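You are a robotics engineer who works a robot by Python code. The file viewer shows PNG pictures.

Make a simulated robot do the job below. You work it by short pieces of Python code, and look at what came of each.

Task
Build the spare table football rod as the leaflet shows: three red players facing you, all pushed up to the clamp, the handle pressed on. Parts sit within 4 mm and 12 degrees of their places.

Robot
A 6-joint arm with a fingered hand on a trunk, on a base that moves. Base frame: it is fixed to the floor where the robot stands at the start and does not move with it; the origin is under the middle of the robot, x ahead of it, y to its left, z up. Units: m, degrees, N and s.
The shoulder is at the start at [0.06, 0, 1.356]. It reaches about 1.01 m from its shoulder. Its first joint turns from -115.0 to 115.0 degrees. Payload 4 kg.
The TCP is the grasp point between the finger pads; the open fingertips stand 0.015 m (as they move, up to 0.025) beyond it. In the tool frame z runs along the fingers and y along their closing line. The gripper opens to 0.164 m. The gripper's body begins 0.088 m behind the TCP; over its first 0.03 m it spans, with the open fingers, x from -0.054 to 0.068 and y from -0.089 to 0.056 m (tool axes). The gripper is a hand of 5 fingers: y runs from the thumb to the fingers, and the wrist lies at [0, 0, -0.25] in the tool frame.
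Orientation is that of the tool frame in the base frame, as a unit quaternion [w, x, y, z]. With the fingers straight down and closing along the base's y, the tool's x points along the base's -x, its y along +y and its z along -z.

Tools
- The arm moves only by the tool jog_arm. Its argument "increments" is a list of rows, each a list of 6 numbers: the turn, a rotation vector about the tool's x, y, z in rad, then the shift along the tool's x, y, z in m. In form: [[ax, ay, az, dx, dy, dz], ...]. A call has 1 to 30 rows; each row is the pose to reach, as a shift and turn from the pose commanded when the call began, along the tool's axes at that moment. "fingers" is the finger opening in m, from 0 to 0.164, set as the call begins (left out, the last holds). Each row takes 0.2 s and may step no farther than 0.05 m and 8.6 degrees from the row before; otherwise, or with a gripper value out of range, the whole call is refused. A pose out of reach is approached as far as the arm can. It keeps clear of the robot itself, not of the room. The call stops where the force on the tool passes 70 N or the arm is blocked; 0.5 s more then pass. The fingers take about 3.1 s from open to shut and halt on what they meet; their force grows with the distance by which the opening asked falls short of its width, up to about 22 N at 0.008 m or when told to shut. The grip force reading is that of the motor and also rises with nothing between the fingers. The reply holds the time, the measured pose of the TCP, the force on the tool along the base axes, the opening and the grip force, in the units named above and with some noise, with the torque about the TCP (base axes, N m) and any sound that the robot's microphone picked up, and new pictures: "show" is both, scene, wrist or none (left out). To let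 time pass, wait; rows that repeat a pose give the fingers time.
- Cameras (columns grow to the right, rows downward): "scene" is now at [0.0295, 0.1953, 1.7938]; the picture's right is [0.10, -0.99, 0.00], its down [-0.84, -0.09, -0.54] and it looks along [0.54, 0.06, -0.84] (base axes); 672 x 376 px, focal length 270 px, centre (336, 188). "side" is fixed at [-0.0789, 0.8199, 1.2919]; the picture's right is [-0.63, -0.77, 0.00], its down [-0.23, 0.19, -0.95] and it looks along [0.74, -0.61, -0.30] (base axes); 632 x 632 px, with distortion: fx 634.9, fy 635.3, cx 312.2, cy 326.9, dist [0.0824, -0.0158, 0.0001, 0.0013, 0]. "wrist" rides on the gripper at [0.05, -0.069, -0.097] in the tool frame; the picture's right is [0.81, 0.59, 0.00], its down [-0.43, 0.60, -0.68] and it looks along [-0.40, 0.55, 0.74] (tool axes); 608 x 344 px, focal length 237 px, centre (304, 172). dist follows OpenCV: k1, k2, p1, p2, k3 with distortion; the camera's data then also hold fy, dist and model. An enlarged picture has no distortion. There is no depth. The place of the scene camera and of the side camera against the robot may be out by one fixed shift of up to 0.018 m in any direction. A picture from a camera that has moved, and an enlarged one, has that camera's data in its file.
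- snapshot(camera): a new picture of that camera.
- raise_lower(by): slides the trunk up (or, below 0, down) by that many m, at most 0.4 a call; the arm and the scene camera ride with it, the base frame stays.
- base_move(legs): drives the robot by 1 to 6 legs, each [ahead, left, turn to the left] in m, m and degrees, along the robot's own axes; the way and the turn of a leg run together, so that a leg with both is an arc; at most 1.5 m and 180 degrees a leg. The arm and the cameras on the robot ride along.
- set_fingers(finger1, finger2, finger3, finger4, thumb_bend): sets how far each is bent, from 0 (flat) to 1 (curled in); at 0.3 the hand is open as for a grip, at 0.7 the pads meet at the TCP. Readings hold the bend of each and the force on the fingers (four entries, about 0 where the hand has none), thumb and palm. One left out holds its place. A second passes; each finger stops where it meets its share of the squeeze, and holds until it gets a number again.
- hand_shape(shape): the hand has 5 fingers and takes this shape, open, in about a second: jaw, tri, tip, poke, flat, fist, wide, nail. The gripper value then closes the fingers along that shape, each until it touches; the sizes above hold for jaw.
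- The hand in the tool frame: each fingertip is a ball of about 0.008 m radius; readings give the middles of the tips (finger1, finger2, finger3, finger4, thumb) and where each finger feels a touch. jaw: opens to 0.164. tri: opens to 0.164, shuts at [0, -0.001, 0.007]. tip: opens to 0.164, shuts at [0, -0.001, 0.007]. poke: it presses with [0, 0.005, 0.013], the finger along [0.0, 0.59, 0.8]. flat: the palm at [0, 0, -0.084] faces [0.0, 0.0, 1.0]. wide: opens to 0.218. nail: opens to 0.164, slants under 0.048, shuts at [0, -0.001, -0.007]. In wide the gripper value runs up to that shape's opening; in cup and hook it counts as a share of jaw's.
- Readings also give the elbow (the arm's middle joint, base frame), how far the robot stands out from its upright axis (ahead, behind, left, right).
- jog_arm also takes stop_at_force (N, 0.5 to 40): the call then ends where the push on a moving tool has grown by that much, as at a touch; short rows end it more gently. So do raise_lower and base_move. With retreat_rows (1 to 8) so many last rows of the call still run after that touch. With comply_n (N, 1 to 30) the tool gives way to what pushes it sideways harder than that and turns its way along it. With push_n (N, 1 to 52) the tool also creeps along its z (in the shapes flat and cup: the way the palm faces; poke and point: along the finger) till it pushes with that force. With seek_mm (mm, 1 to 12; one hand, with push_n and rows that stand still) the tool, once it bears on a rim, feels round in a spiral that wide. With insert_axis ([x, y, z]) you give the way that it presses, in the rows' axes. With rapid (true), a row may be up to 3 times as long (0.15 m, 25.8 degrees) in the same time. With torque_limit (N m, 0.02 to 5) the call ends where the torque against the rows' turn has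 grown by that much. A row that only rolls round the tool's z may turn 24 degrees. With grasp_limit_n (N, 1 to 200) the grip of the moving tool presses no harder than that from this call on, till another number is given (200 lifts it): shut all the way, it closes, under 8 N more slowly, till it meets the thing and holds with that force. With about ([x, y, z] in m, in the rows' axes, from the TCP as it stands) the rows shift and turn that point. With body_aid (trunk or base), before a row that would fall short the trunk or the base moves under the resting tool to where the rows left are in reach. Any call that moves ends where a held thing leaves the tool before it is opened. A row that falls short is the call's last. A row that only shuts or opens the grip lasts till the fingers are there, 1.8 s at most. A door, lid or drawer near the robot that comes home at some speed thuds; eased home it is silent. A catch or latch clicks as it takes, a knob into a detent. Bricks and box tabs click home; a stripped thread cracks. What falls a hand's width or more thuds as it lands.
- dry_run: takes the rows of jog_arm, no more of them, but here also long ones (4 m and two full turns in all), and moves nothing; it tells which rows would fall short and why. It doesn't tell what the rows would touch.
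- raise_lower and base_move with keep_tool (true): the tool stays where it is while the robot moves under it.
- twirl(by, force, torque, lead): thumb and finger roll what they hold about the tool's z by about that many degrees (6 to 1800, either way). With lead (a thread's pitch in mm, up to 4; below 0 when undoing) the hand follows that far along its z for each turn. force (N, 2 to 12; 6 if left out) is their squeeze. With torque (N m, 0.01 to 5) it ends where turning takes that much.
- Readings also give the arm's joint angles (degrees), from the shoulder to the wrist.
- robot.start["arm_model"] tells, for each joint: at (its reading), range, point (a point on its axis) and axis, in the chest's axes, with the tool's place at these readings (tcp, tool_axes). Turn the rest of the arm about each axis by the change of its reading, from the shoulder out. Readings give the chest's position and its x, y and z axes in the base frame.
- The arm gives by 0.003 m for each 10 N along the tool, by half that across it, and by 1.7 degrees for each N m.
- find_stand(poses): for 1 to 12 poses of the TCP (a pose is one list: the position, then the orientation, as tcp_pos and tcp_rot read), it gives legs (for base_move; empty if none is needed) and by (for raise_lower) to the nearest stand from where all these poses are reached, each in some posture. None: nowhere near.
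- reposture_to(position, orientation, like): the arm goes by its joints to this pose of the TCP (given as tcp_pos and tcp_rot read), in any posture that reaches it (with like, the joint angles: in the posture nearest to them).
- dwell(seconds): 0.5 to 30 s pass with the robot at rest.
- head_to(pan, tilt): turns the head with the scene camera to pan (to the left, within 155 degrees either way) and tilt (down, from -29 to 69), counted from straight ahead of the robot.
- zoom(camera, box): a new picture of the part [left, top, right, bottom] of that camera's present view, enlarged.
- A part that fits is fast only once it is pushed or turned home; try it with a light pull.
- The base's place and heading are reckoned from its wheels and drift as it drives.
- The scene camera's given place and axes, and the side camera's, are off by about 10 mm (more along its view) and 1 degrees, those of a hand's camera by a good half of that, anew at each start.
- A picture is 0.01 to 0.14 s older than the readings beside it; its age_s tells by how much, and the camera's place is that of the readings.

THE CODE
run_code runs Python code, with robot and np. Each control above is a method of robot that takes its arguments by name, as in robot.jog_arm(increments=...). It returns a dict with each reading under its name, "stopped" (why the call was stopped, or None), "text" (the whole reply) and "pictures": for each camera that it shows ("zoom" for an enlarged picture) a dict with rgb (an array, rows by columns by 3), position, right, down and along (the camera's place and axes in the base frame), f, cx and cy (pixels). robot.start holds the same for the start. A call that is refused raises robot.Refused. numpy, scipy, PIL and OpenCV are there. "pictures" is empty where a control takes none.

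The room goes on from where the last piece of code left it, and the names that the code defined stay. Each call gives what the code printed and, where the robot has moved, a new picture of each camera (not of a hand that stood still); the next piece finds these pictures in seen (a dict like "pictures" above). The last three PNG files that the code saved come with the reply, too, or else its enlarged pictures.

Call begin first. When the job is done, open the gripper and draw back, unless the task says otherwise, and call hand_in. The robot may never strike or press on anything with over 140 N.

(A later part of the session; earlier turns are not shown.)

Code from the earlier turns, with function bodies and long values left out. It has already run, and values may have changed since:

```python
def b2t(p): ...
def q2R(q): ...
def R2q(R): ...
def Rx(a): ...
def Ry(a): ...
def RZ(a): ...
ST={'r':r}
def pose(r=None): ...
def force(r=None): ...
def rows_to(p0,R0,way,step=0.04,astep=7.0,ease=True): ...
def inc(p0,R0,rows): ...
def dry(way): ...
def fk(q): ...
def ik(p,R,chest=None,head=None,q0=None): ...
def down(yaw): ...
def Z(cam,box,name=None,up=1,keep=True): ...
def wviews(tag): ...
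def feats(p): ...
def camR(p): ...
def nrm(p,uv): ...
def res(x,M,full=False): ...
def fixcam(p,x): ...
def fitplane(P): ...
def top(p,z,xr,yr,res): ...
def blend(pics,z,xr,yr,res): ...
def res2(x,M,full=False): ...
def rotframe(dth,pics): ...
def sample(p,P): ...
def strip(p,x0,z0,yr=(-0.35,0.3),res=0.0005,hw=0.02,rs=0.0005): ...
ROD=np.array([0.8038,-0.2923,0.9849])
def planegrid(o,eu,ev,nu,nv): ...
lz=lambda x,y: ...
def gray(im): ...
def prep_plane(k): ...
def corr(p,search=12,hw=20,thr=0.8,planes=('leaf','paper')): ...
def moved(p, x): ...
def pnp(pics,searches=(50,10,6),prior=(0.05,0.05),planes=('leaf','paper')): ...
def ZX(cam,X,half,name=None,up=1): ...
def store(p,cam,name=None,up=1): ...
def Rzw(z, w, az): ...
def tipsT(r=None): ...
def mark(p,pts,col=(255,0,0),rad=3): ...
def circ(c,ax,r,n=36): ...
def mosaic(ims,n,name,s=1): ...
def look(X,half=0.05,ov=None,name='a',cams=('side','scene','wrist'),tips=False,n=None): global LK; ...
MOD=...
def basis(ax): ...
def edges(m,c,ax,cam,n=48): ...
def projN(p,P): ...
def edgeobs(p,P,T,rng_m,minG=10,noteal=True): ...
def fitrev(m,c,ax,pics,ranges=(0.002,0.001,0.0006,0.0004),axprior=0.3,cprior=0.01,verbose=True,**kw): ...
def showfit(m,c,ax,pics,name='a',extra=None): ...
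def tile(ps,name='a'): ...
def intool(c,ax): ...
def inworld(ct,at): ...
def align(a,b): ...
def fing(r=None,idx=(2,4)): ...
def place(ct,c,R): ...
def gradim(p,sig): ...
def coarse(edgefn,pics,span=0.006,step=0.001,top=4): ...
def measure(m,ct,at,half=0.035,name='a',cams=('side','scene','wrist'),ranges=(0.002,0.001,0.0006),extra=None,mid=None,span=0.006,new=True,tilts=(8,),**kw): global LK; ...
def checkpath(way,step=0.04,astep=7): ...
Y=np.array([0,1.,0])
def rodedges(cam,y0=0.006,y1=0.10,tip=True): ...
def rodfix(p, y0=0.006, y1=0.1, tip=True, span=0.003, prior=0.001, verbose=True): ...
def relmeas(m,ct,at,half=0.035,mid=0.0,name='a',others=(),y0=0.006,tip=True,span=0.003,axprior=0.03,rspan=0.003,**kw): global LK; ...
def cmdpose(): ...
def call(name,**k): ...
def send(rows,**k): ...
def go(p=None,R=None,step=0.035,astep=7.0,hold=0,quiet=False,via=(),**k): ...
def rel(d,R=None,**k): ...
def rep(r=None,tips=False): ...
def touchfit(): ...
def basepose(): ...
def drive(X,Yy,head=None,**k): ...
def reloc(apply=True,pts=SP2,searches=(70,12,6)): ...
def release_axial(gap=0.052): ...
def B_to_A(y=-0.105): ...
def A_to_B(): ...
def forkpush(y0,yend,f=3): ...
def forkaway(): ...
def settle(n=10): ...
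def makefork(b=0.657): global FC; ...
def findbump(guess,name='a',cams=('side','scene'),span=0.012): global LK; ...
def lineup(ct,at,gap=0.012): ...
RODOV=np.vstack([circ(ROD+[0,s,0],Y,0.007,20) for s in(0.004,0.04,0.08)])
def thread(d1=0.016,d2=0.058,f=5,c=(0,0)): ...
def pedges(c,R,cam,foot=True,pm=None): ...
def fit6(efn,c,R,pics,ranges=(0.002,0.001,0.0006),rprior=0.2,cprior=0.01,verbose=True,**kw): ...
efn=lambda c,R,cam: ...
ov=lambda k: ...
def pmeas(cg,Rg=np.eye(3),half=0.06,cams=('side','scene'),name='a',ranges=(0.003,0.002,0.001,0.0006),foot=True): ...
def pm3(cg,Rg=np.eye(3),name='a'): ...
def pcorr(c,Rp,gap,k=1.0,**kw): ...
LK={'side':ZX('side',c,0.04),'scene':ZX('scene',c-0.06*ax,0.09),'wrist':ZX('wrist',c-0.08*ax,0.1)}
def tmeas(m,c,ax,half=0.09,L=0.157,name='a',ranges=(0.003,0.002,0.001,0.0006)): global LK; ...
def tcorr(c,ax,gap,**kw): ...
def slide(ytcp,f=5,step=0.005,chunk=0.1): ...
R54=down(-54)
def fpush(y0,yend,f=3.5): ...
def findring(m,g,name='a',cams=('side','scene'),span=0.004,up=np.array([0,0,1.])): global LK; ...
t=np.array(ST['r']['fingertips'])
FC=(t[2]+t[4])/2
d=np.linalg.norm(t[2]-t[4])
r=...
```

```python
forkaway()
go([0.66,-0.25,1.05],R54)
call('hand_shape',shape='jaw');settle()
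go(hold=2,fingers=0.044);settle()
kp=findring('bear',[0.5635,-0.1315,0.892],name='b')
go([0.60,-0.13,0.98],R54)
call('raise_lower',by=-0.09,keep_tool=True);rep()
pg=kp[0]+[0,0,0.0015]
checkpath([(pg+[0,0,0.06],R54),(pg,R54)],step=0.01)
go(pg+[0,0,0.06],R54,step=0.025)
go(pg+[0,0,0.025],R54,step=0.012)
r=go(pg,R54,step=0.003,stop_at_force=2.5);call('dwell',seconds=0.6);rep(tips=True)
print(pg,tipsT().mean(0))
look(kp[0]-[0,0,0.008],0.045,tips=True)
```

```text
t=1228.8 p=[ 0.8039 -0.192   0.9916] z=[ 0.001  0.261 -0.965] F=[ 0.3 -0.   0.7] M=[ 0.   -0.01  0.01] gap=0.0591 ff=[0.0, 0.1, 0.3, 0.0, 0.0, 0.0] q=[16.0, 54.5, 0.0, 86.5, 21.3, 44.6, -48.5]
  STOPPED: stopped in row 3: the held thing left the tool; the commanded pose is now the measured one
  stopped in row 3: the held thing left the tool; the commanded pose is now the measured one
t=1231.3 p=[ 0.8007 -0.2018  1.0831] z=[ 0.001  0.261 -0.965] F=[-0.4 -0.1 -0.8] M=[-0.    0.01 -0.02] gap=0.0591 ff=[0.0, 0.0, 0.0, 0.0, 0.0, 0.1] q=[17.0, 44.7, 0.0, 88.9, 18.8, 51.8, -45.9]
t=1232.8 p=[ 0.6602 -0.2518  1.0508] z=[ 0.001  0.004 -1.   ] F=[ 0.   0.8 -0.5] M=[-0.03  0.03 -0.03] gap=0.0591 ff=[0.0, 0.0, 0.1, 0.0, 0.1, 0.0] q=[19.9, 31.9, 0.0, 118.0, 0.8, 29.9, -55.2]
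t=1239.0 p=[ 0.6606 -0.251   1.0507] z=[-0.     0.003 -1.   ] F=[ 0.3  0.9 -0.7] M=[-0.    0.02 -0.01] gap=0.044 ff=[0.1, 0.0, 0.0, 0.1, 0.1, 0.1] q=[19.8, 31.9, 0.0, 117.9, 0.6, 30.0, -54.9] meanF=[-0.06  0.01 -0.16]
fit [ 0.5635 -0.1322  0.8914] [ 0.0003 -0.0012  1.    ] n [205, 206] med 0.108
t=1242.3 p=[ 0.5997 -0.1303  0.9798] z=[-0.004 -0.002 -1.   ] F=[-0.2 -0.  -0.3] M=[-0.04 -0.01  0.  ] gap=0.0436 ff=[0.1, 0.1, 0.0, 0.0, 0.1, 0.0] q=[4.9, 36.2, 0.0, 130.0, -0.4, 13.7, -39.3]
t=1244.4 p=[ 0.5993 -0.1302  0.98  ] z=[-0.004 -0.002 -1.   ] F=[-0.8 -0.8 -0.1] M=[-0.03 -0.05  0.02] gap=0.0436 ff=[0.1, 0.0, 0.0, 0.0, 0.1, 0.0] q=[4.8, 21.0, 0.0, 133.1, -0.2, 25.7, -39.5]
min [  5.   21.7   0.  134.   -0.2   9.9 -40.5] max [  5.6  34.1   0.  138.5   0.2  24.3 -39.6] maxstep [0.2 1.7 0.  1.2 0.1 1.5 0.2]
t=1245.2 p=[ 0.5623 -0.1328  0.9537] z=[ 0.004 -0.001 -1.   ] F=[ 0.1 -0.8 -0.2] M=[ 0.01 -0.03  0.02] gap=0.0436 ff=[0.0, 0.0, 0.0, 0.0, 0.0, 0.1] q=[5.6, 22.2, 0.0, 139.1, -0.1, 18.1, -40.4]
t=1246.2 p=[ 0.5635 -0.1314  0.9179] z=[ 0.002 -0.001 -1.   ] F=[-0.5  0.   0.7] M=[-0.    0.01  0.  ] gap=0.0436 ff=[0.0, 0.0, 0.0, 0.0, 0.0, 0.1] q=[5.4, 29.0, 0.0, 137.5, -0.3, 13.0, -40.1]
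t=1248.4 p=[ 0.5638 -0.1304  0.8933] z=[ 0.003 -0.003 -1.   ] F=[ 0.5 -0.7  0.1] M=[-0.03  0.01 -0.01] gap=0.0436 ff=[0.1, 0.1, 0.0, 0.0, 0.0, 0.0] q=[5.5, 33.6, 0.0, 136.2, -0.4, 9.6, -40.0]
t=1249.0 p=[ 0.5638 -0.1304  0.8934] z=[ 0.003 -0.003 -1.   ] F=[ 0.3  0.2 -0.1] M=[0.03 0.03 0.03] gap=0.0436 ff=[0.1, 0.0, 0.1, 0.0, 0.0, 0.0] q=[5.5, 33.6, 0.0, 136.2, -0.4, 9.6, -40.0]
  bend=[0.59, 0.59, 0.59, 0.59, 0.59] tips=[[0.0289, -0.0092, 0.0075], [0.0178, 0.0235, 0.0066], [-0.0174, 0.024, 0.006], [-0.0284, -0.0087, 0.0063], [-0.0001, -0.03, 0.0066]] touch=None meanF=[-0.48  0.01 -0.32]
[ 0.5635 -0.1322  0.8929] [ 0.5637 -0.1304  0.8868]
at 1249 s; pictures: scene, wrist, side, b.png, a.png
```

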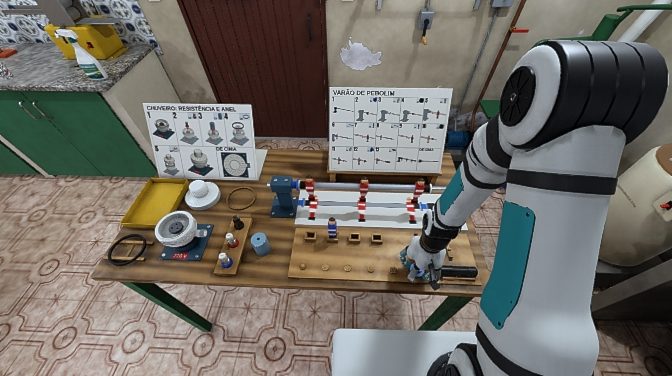

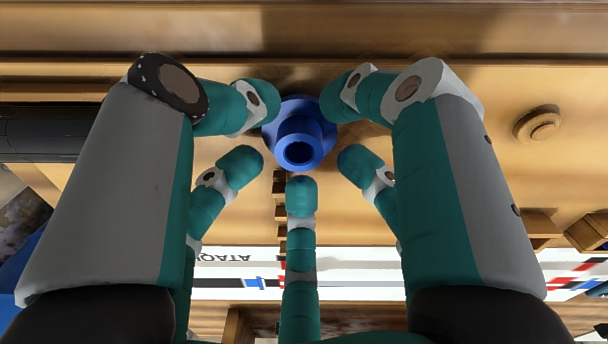

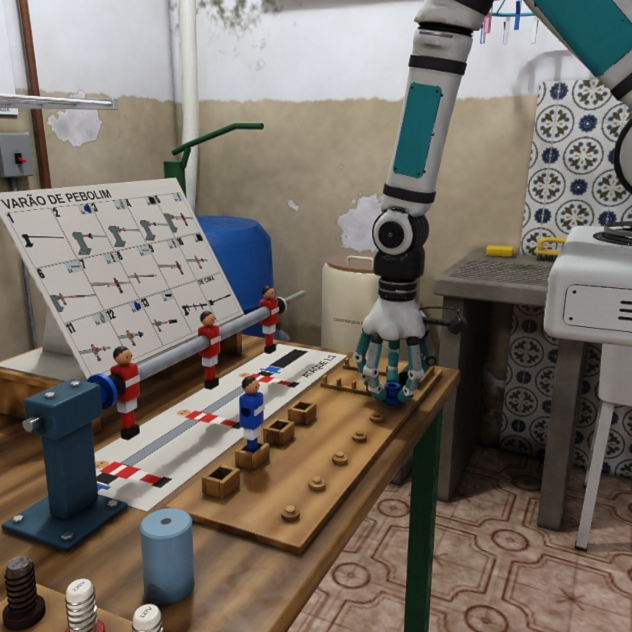

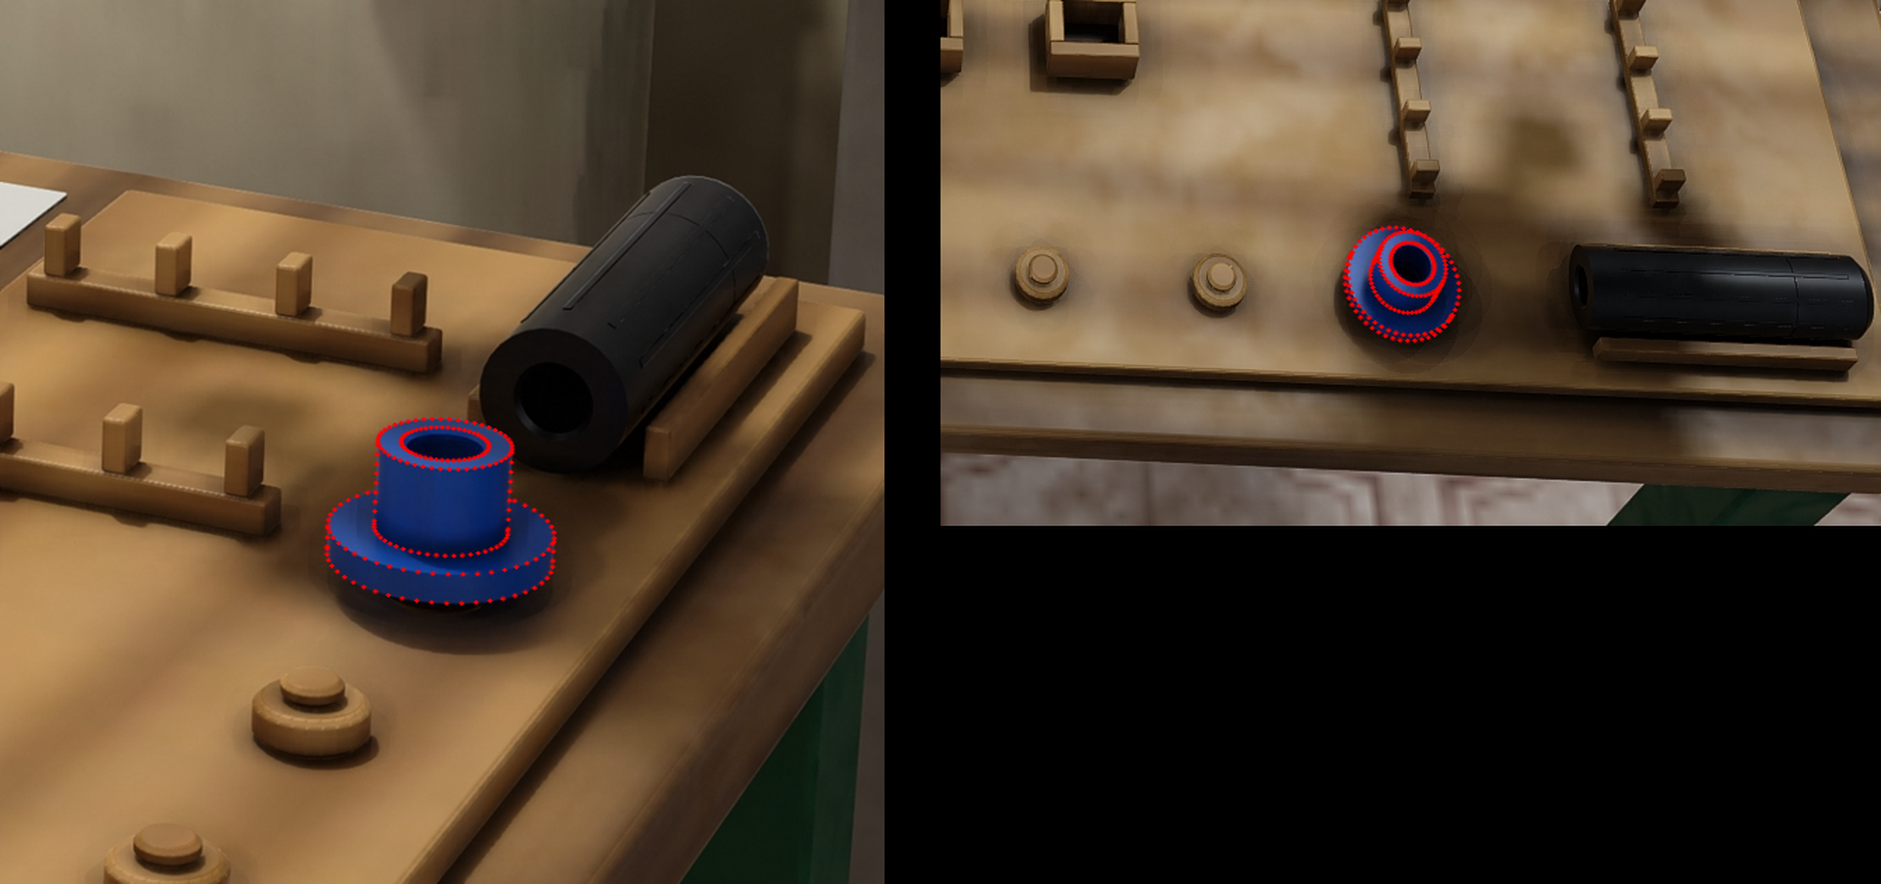

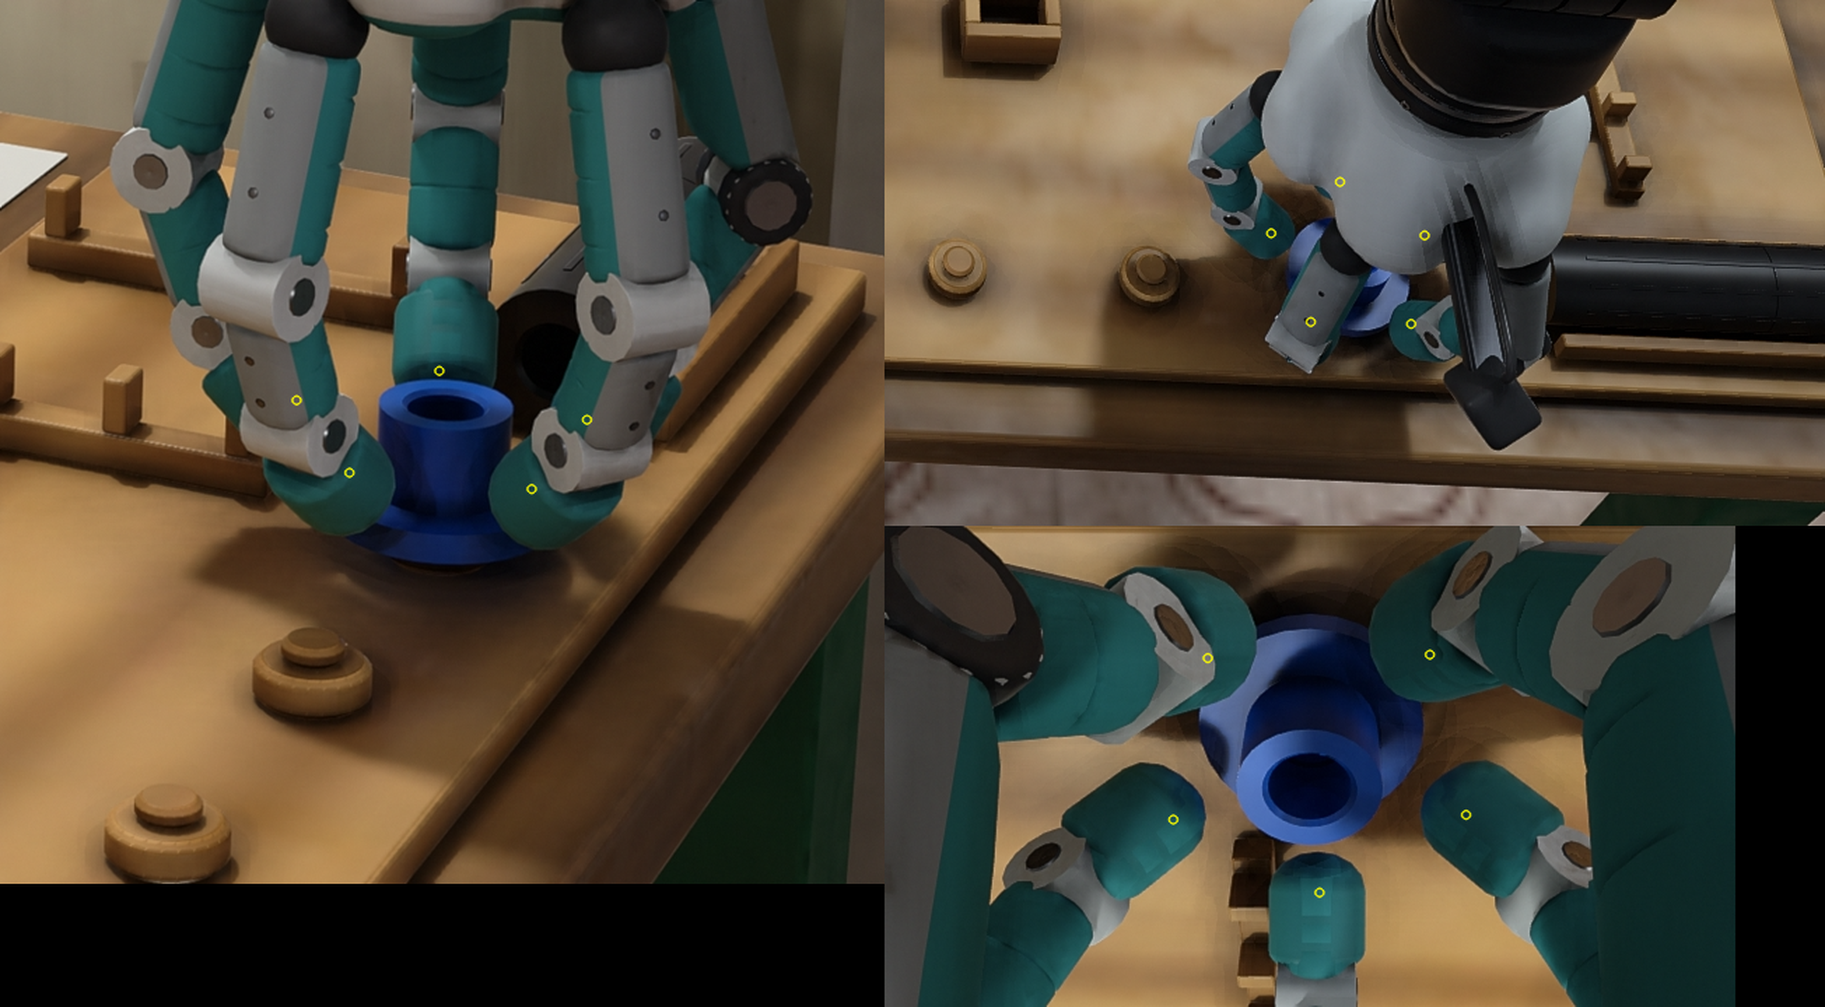

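```python
rel([0,-0.001,-0.0003],hold=2)
go(hold=2,fingers=0.0,grasp_limit_n=9);settle();rep(tips=True);touchfit()
r=rel([0,0,0.012],step=0.002,stop_at_force=3)
if not r['stopped']: rel([0,0,0.04],step=0.015)
rep(tips=True);tf=touchfit()
MOD['bear2']={'cyl':[(-0.006,0,0.022),(-0.024,-0.006,0.013)],'mouth':[(0,0.0085,1),(-0.024,0.0085,-1)]}
ctK=np.array([tf[0],tf[1],0.0255]);atK=np.array([0,0,1.])
ct2,at2=measure('bear2',ctK,atK,half=0.04,span=0.002,tilts=(4,),cams=('side','wrist','scene'))
```

```text
t=1249.6 p=[ 0.5638 -0.1328  0.8934] z=[ 0.003 -0.003 -1.   ] F=[-0.4 -0.1 -0.2] M=[-0.01  0.    0.03] gap=0.0436 ff=[0.0, 0.0, 0.0, 0.1, 0.1, 0.0] q=[5.7, 33.7, 0.0, 136.2, -0.3, 9.6, -40.3] meanF=[0.1  0.32 0.1 ]
t=1251.2 p=[ 0.5638 -0.1327  0.8934] z=[ 0.003 -0.003 -1.   ] F=[ 0.   0.1 -1.4] M=[ 0.    0.03 -0.02] gap=0.0191 ff=[5.9, 7.0, 5.9, 5.3, 7.3, 0.0] q=[5.7, 33.7, 0.0, 136.2, -0.4, 9.5, -40.3] meanF=[0.3  0.25 0.22]
t=1252.4 p=[ 0.5638 -0.1326  0.8934] z=[ 0.003 -0.003 -1.   ] F=[-0.5  0.7 -0.6] M=[0.   0.   0.01] gap=0.0187 ff=[6.0, 7.2, 5.9, 5.2, 7.3, 0.0] q=[5.7, 33.7, 0.0, 136.2, -0.3, 9.6, -40.3]
  bend=[0.65, 0.65, 0.65, 0.65, 0.65] tips=[[0.0163, -0.0052, 0.0069], [0.0099, 0.0139, 0.0072], [-0.0113, 0.0151, 0.0057], [-0.0183, -0.006, 0.0065], [0.0, -0.0181, 0.0064]] touch=[[0.0112, -0.0037, 0.0067], [0.0064, 0.01, 0.007], [-0.0078, 0.0097, 0.0056], [-0.0123, -0.0036, 0.0063], [-0.0002, -0.0128, 0.007]] meanF=[-0.39  0.61 -0.15]
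touch centre [-0.0005 -0.0003] z 0.0065 tilt deg [ 2.2 -1.5] R 0.0123
t=1254.2 p=[ 0.5636 -0.1349  0.9059] z=[ 0.004 -0.001 -1.   ] F=[-0.4 -0.2 -0.4] M=[-0.02  0.04 -0.01] gap=0.0193 ff=[5.9, 7.0, 6.0, 5.5, 7.3, 0.0] q=[5.8, 31.4, 0.0, 136.8, -0.3, 11.1, -40.4]
t=1255.3 p=[ 0.5636 -0.1319  0.9446] z=[ 0.003 -0.003 -1.   ] F=[-0.5 -0.6 -0.8] M=[0.01 0.   0.01] gap=0.019 ff=[6.1, 7.1, 5.8, 5.2, 7.3, 0.0] q=[5.7, 24.0, 0.0, 138.6, -0.2, 16.8, -40.4]
t=1255.3 p=[ 0.5636 -0.1319  0.9446] z=[ 0.003 -0.003 -1.   ] F=[-0.5 -0.6 -0.8] M=[0.01 0.   0.01] gap=0.019 ff=[6.1, 7.1, 5.8, 5.2, 7.3, 0.0] q=[5.7, 24.0, 0.0, 138.6, -0.2, 16.8, -40.4]
  bend=[0.65, 0.65, 0.65, 0.65, 0.65] tips=[[0.0163, -0.0052, 0.0069], [0.0099, 0.0139, 0.0072], [-0.0113, 0.0151, 0.0057], [-0.0183, -0.006, 0.0065], [0.0, -0.0181, 0.0064]] touch=[[0.0111, -0.003, 0.0069], [0.0073, 0.0099, 0.0061], [-0.0082, 0.0096, 0.0062], [-0.0115, -0.0046, 0.0056], [-0.001, -0.0122, 0.0074]]
touch centre [-0.0004  0.0002] z 0.0065 tilt deg [ 2.2 -2.5] R 0.0122
fit [ 0.5637 -0.1336  0.9196] [ 0.0136 -0.008  -0.9999] n [110, 99, 51] med 0.182
in tool [-0.0013 -0.0009  0.025 ] [-0.0106  0.0053  0.9999] moved mm [-0.9 -1.1 -0.5] deg 0.7
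at 1255 s; pictures: scene, wrist, side, a.png
```

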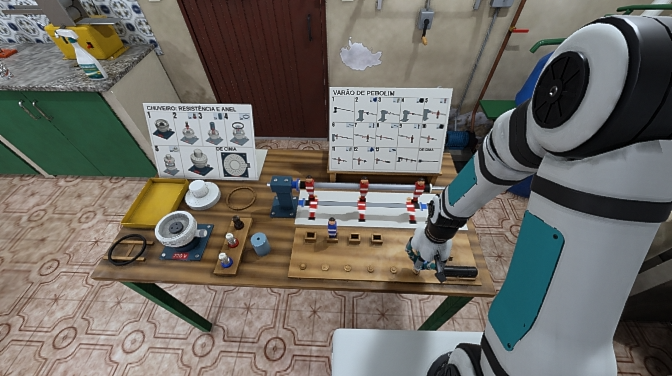

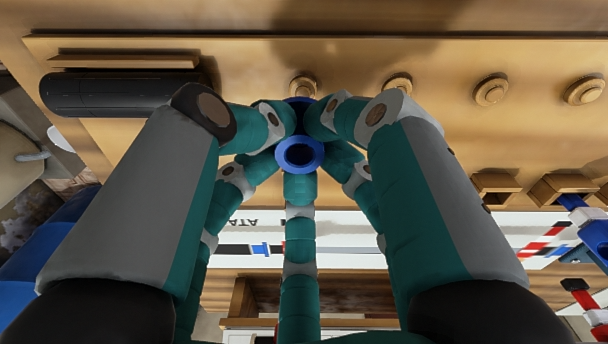

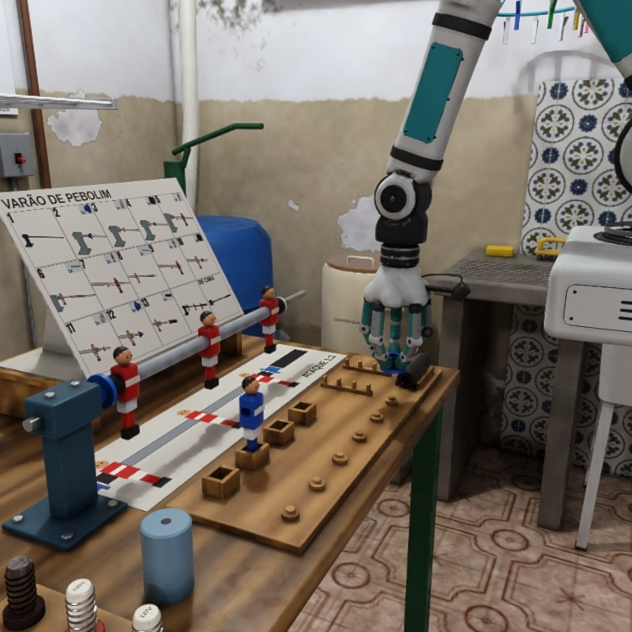

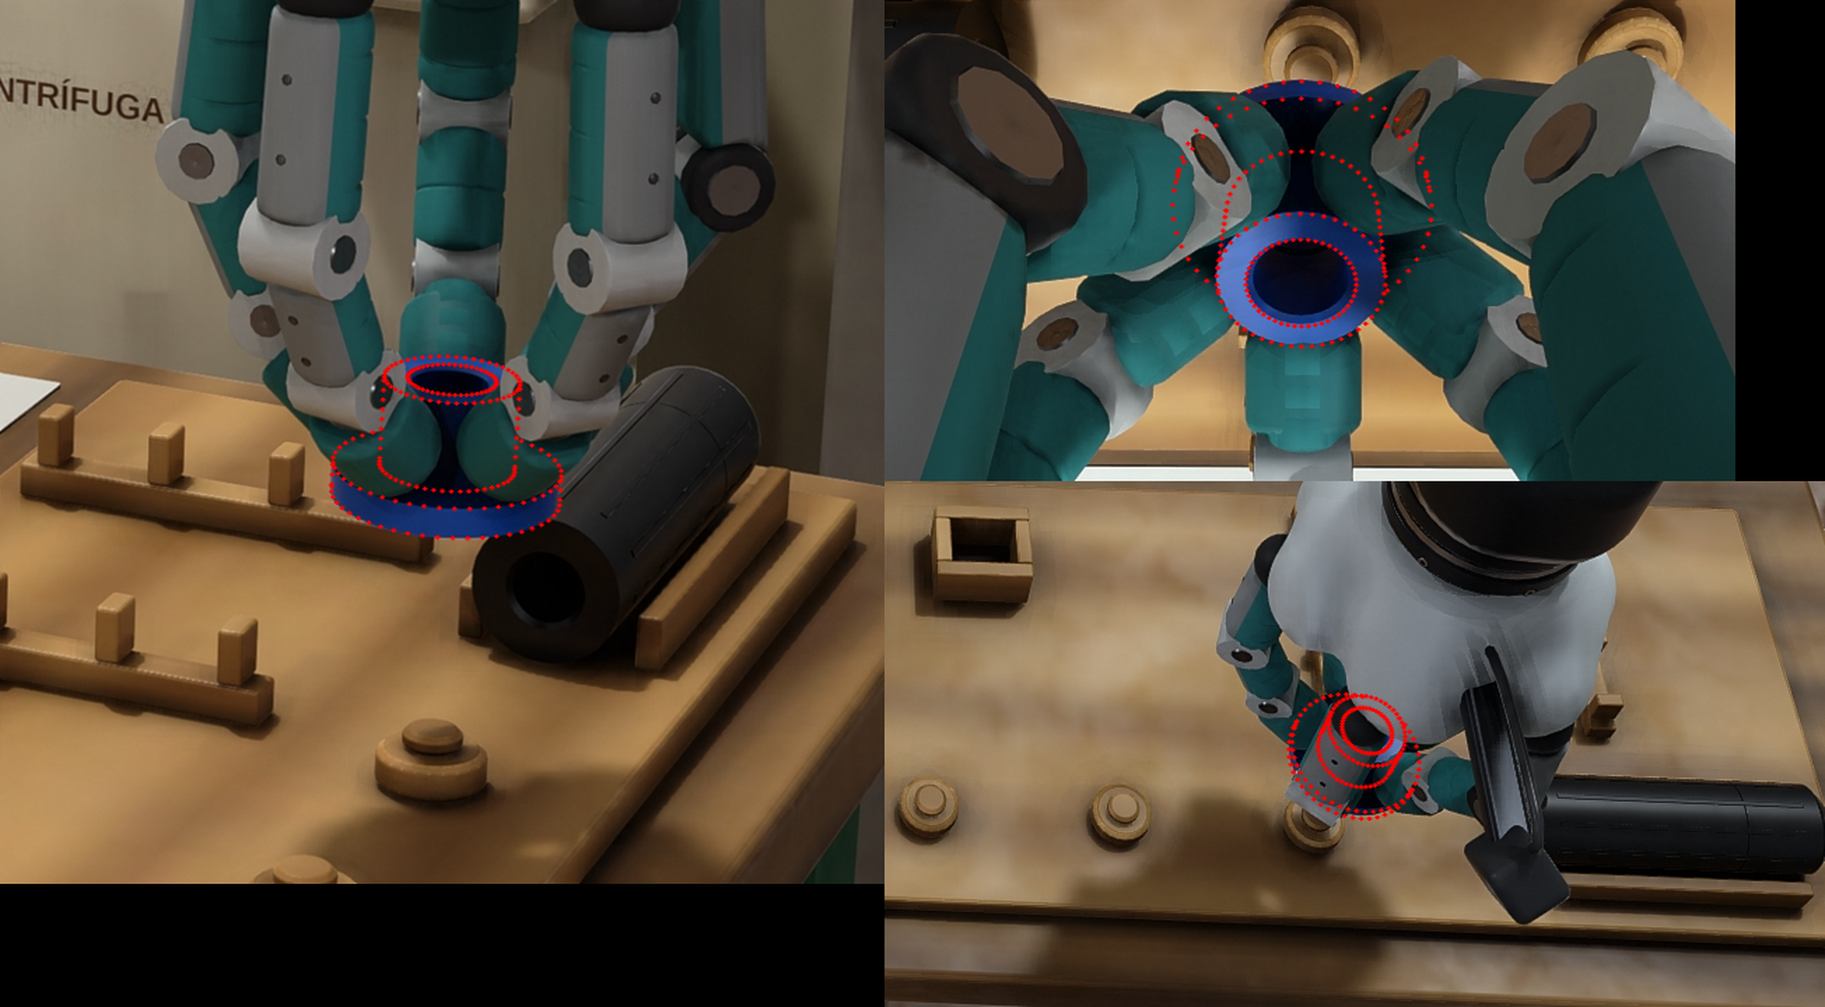

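```python
ctK=np.array([-0.0007,-0.0002,0.0253]);atK=np.array([0,0,1.])
go([0.60,-0.14,1.0],R54,step=0.025)
call('raise_lower',by=float(1.356-b2t(ST['r']['chest position'])[2]),keep_tool=True);rep()
A_to_B()
lineup(ctK,atK,0.012)
rep(tips=True);touchfit()
ct2,at2=measure('bear2',ctK,atK,half=0.035,span=0.003,tilts=(4,),cams=('side','scene','wrist'),extra=RODOV)
print((inworld(ct2,at2)[0]-ROD)*1000,inworld(ct2,at2)[1])
```

```text
t=1256.4 p=[ 0.6009 -0.1422  0.9997] z=[-0.001 -0.002 -1.   ] F=[0.3 0.4 0. ] M=[-0.01  0.    0.05] gap=0.019 ff=[6.0, 7.1, 5.9, 5.1, 7.3, 0.0] q=[6.7, 18.1, 0.0, 133.1, 0.3, 28.6, -41.3]
t=1258.3 p=[ 0.6003 -0.141   0.9979] z=[-0.001 -0.002 -1.   ] F=[ 0.2 -0.1  0. ] M=[-0.02  0.02 -0.02] gap=0.019 ff=[5.8, 7.2, 5.6, 5.0, 7.1, 0.0] q=[6.7, 33.1, 0.0, 130.8, 0.5, 16.0, -41.5]
t=1260.8 p=[ 0.6204 -0.3105  1.1013] z=[-0.001  0.006 -1.   ] F=[0.1 0.3 0.2] M=[ 0.01 -0.04 -0.02] gap=0.0186 ff=[5.5, 7.3, 5.0, 4.8, 7.0, 0.0] q=[28.7, 23.8, 0.0, 121.1, 0.6, 35.0, -64.2]
t=1268.2 p=[ 0.6196 -0.3088  1.1016] z=[ 0.001  0.004 -1.   ] F=[ 0.2  0.5 -0.8] M=[ 0.02 -0.03  0.  ] gap=0.0187 ff=[6.2, 7.7, 5.2, 5.2, 6.7, 0.1] q=[-17.1, 22.6, 0.0, 123.4, 0.5, 34.0, -18.3]
base [ 0.1524 -0.4491  1.3469]
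t=1275.0 p=[ 0.6188 -0.3039  1.0994] z=[-0.003  0.003 -1.   ] F=[-0.1  0.7  0.1] M=[-0.01 -0.02  0.05] gap=0.0187 ff=[5.7, 7.9, 5.2, 5.1, 6.9, 0.0] q=[-47.0, 43.2, 0.0, 87.2, 0.3, 49.4, 11.8]
base [ 0.158  -0.7632  1.3469]
t=1279.8 p=[ 0.721  -0.3614  1.0624] z=[ 0.006  0.868 -0.497] F=[-0.8 -1.2  0.2] M=[-0.02 -0.   -0.01] gap=0.0189 ff=[5.8, 7.3, 5.7, 5.8, 6.6, 0.0] q=[-18.3, 54.2, 0.0, 98.3, 92.6, 54.7, -4.5]
t=1284.7 p=[ 0.7208 -0.3614  1.0629] z=[ 0.004  0.867 -0.499] F=[-0.  -0.5 -0.8] M=[ 0.05 -0.03  0.02] gap=0.0182 ff=[5.2, 8.0, 5.8, 5.9, 7.9, 0.1] q=[-18.3, 22.5, 0.0, 100.5, 72.6, 58.7, 31.3]
reloc n 441 med mm 0.11 shift mm [-0.4 -3.7] yaw -0.14
base [ 0.1563 -0.7653  1.2064]
t=1287.3 p=[ 0.8035 -0.3522  0.9844] z=[-0.01   1.     0.001] F=[-0.5  0.2 -0.2] M=[0.   0.   0.03] gap=0.0182 ff=[5.5, 7.8, 5.7, 6.1, 7.8, 0.0] q=[-13.8, 51.8, 0.0, 84.7, 101.0, 80.0, 6.4]
t=1288.6 p=[ 0.8039 -0.3292  0.986 ] z=[-0.007  1.    -0.001] F=[ 0.  -0.4  0. ] M=[ 0.    0.   -0.01] gap=0.0181 ff=[5.6, 7.7, 5.9, 6.0, 7.6, 0.0] q=[-15.8, 52.5, 0.0, 83.1, 102.3, 78.3, 7.0]
t=1289.4 p=[ 0.8039 -0.3295  0.9859] z=[-0.006  1.    -0.   ] F=[ 0.6  0.6 -0.6] M=[0.02 0.01 0.  ] gap=0.0186 ff=[5.7, 8.4, 6.3, 5.7, 7.5, 0.0] q=[-15.8, 52.4, 0.0, 83.2, 102.3, 78.3, 7.0] meanF=[-0.08  0.12  0.01]
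t=1289.4 p=[ 0.8039 -0.3295  0.9859] z=[-0.006  1.    -0.   ] F=[ 0.6  0.6 -0.6] M=[0.02 0.01 0.  ] gap=0.0186 ff=[5.7, 8.4, 6.3, 5.7, 7.5, 0.0] q=[-15.8, 52.4, 0.0, 83.2, 102.3, 78.3, 7.0]
  bend=[0.66, 0.65, 0.65, 0.65, 0.66] tips=[[0.0157, -0.0054, 0.0073], [0.0099, 0.0144, 0.008], [-0.0111, 0.016, 0.0058], [-0.0185, -0.0051, 0.0055], [0.0009, -0.0178, 0.0074]] touch=[[0.0108, -0.0029, 0.007], [0.0064, 0.0093, 0.0071], [-0.0077, 0.0112, 0.0067], [-0.0127, -0.0029, 0.0065], [-0.0005, -0.0115, 0.007]] meanF=[-0.08  0.12  0.01]
touch centre [-0.0012  0.0005] z 0.0069 tilt deg [ 1.3 -0. ] R 0.0121
fit [ 0.8034 -0.3036  0.9849] [-0.0395  0.999  -0.019 ] n [73, 114, 61] med 0.178
in tool [-0.0008  0.0006  0.0259] [-0.038  -0.0046  0.9993] moved mm [-0.1  0.8  0.6] deg 2.2
[ -0.3525 -11.3369   0.0241] [-0.0395  0.999  -0.019 ]
at 1289 s; pictures: scene, wrist, side, a.png
```

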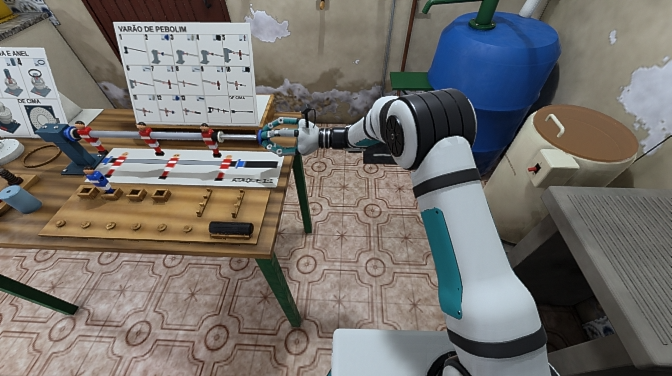

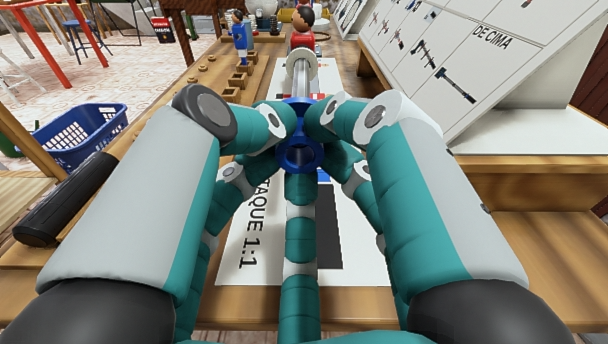

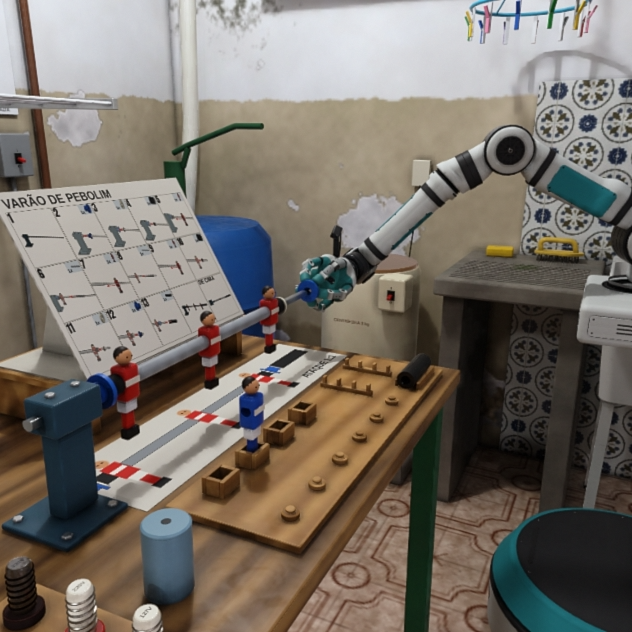

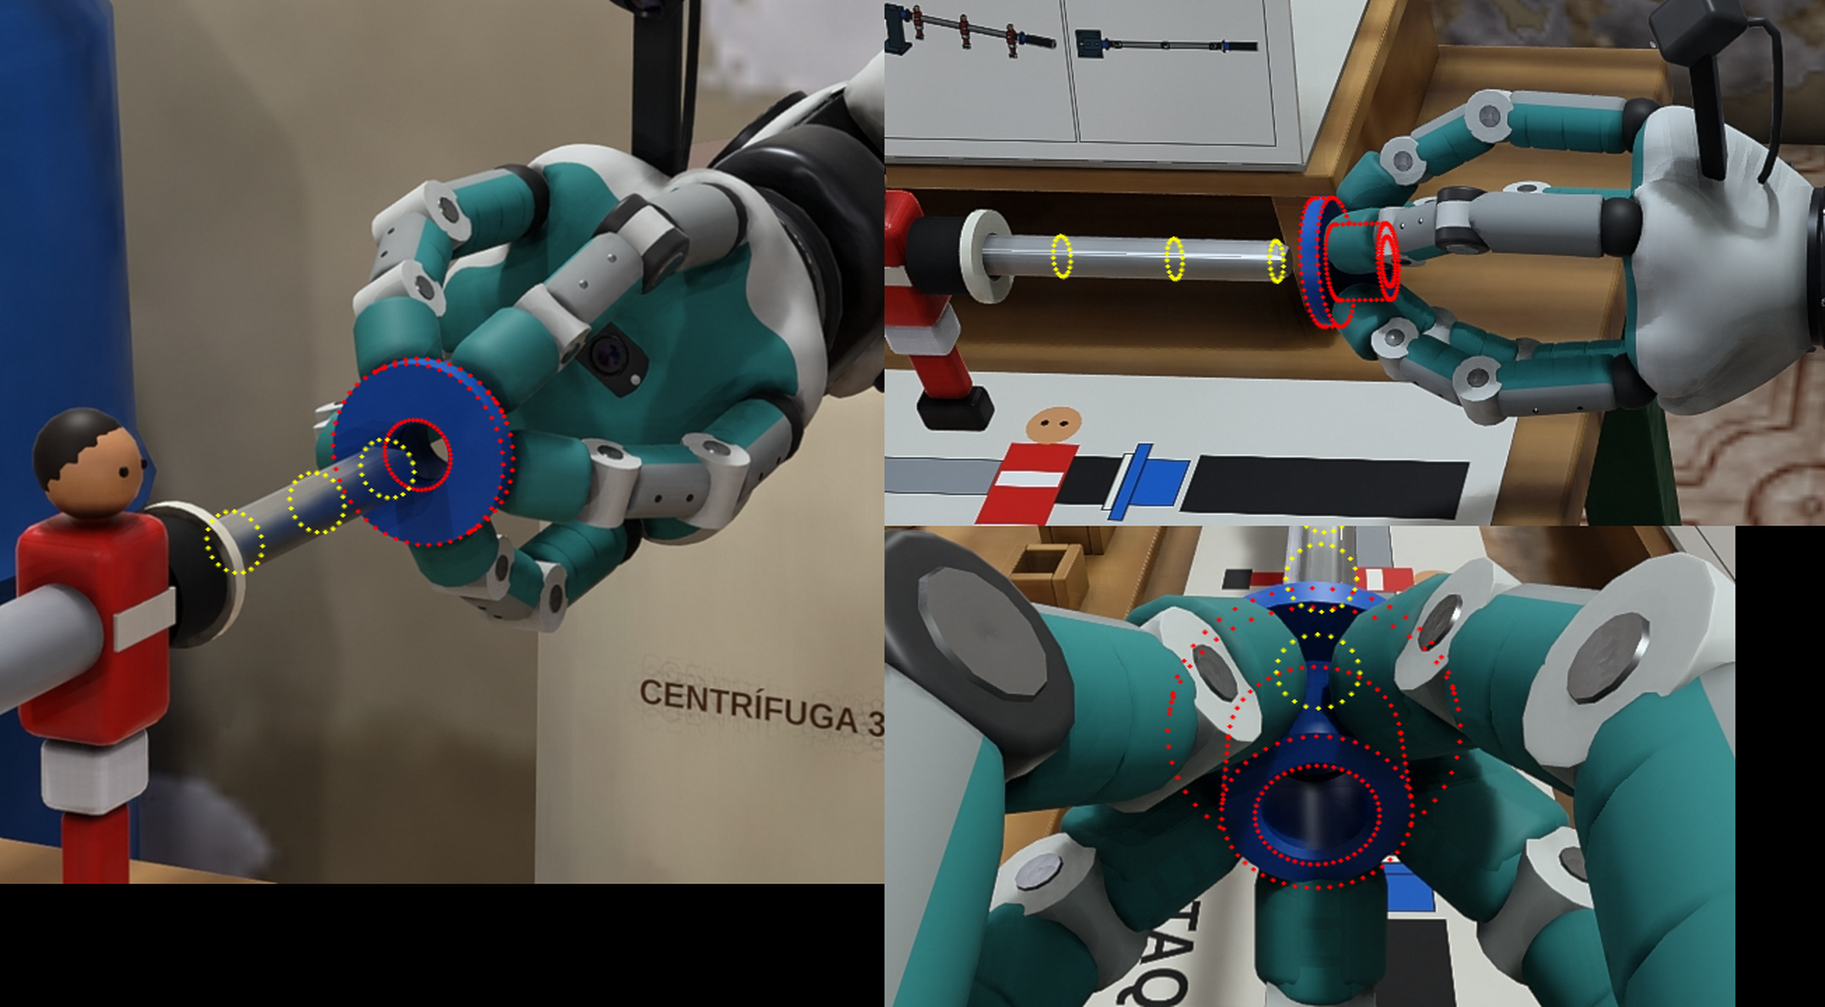

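```python
rel([0.0002,0.004,-0.0002],step=0.002,stop_at_force=3)
r=rel([0,0.02,0],step=0.0015,stop_at_force=4)
if not r['stopped']:
    r=slide(-0.224,step=0.004,f=5)
    if r is None: r=rel([0,0.0145,0],step=0.001,stop_at_force=7)
rep(tips=True)
look(pose()[0]+[0,0.01,0],0.06)
```

```text
t=1290.5 p=[ 0.803  -0.3262  0.9846] z=[-0.006  1.    -0.   ] F=[0.  0.1 0.6] M=[-0.02 -0.    0.02] gap=0.0187 ff=[5.5, 8.5, 5.8, 5.7, 7.9, 0.0] q=[-16.1, 52.7, 0.0, 82.8, 102.6, 78.1, 7.0]
t=1293.8 p=[ 0.8034 -0.3046  0.9861] z=[-0.006  1.    -0.   ] F=[-0.5  0.6 -1.1] M=[ 0.   -0.01  0.03] gap=0.0186 ff=[5.5, 7.8, 5.6, 5.7, 7.9, 0.1] q=[-17.9, 53.6, 0.0, 81.1, 103.7, 76.7, 7.6]
t=1298.6 p=[ 0.8035 -0.2238  0.9853] z=[-0.006  1.    -0.   ] F=[-0.7 -0.5 -0.9] M=[ 0.    0.01 -0.02] gap=0.0187 ff=[5.3, 7.2, 6.4, 6.4, 7.8, 0.0] q=[-24.6, 58.0, 0.0, 72.3, 107.4, 70.8, 10.5] meanF=[-1.85 -0.96 -0.67]
t=1302.4 p=[ 0.8043 -0.2125  0.9856] z=[-0.006  1.    -0.   ] F=[-1.5 -2.7  0.2] M=[-0.01 -0.04 -0.02] gap=0.0191 ff=[8.3, 9.6, 8.5, 8.8, 10.3, 0.0] q=[-25.5, 58.8, 0.0, 70.8, 107.8, 69.9, 11.1]
  STOPPED: stopped in row 15: the force on the tool changed by as much as was asked; the commanded pose now lies on the row's line, as far along as the tool got
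  stopped in row 15: the force on the tool changed by as much as was asked; the commanded pose now lies on the row's line, as far along as the tool got
t=1302.4 p=[ 0.8043 -0.2125  0.9856] z=[-0.006  1.    -0.   ] F=[-1.5 -2.7  0.2] M=[-0.01 -0.04 -0.02] gap=0.0191 ff=[8.3, 9.6, 8.5, 8.8, 10.3, 0.0] q=[-25.5, 58.8, 0.0, 70.8, 107.8, 69.9, 11.1]
  STOPPED: stopped in row 15: the force on the tool changed by as much as was asked; the commanded pose now lies on the row's line, as far along as the tool got
  bend=[0.66, 0.65, 0.65, 0.65, 0.65] tips=[[0.0157, -0.0054, 0.0073], [0.0096, 0.0144, 0.0064], [-0.0113, 0.0151, 0.0058], [-0.0177, -0.0064, 0.0055], [0.0007, -0.0173, 0.0071]] touch=[[0.0112, -0.0018, 0.0079], [0.007, 0.0097, 0.0069], [-0.0081, 0.0117, 0.006], [-0.0122, -0.0038, 0.007], [0.0005, -0.012, 0.0066]]
  stopped in row 15: the force on the tool changed by as much as was asked; the commanded pose now lies on the row's line, as far along as the tool got
at 1302 s; pictures: scene, wrist, side, a.png
```

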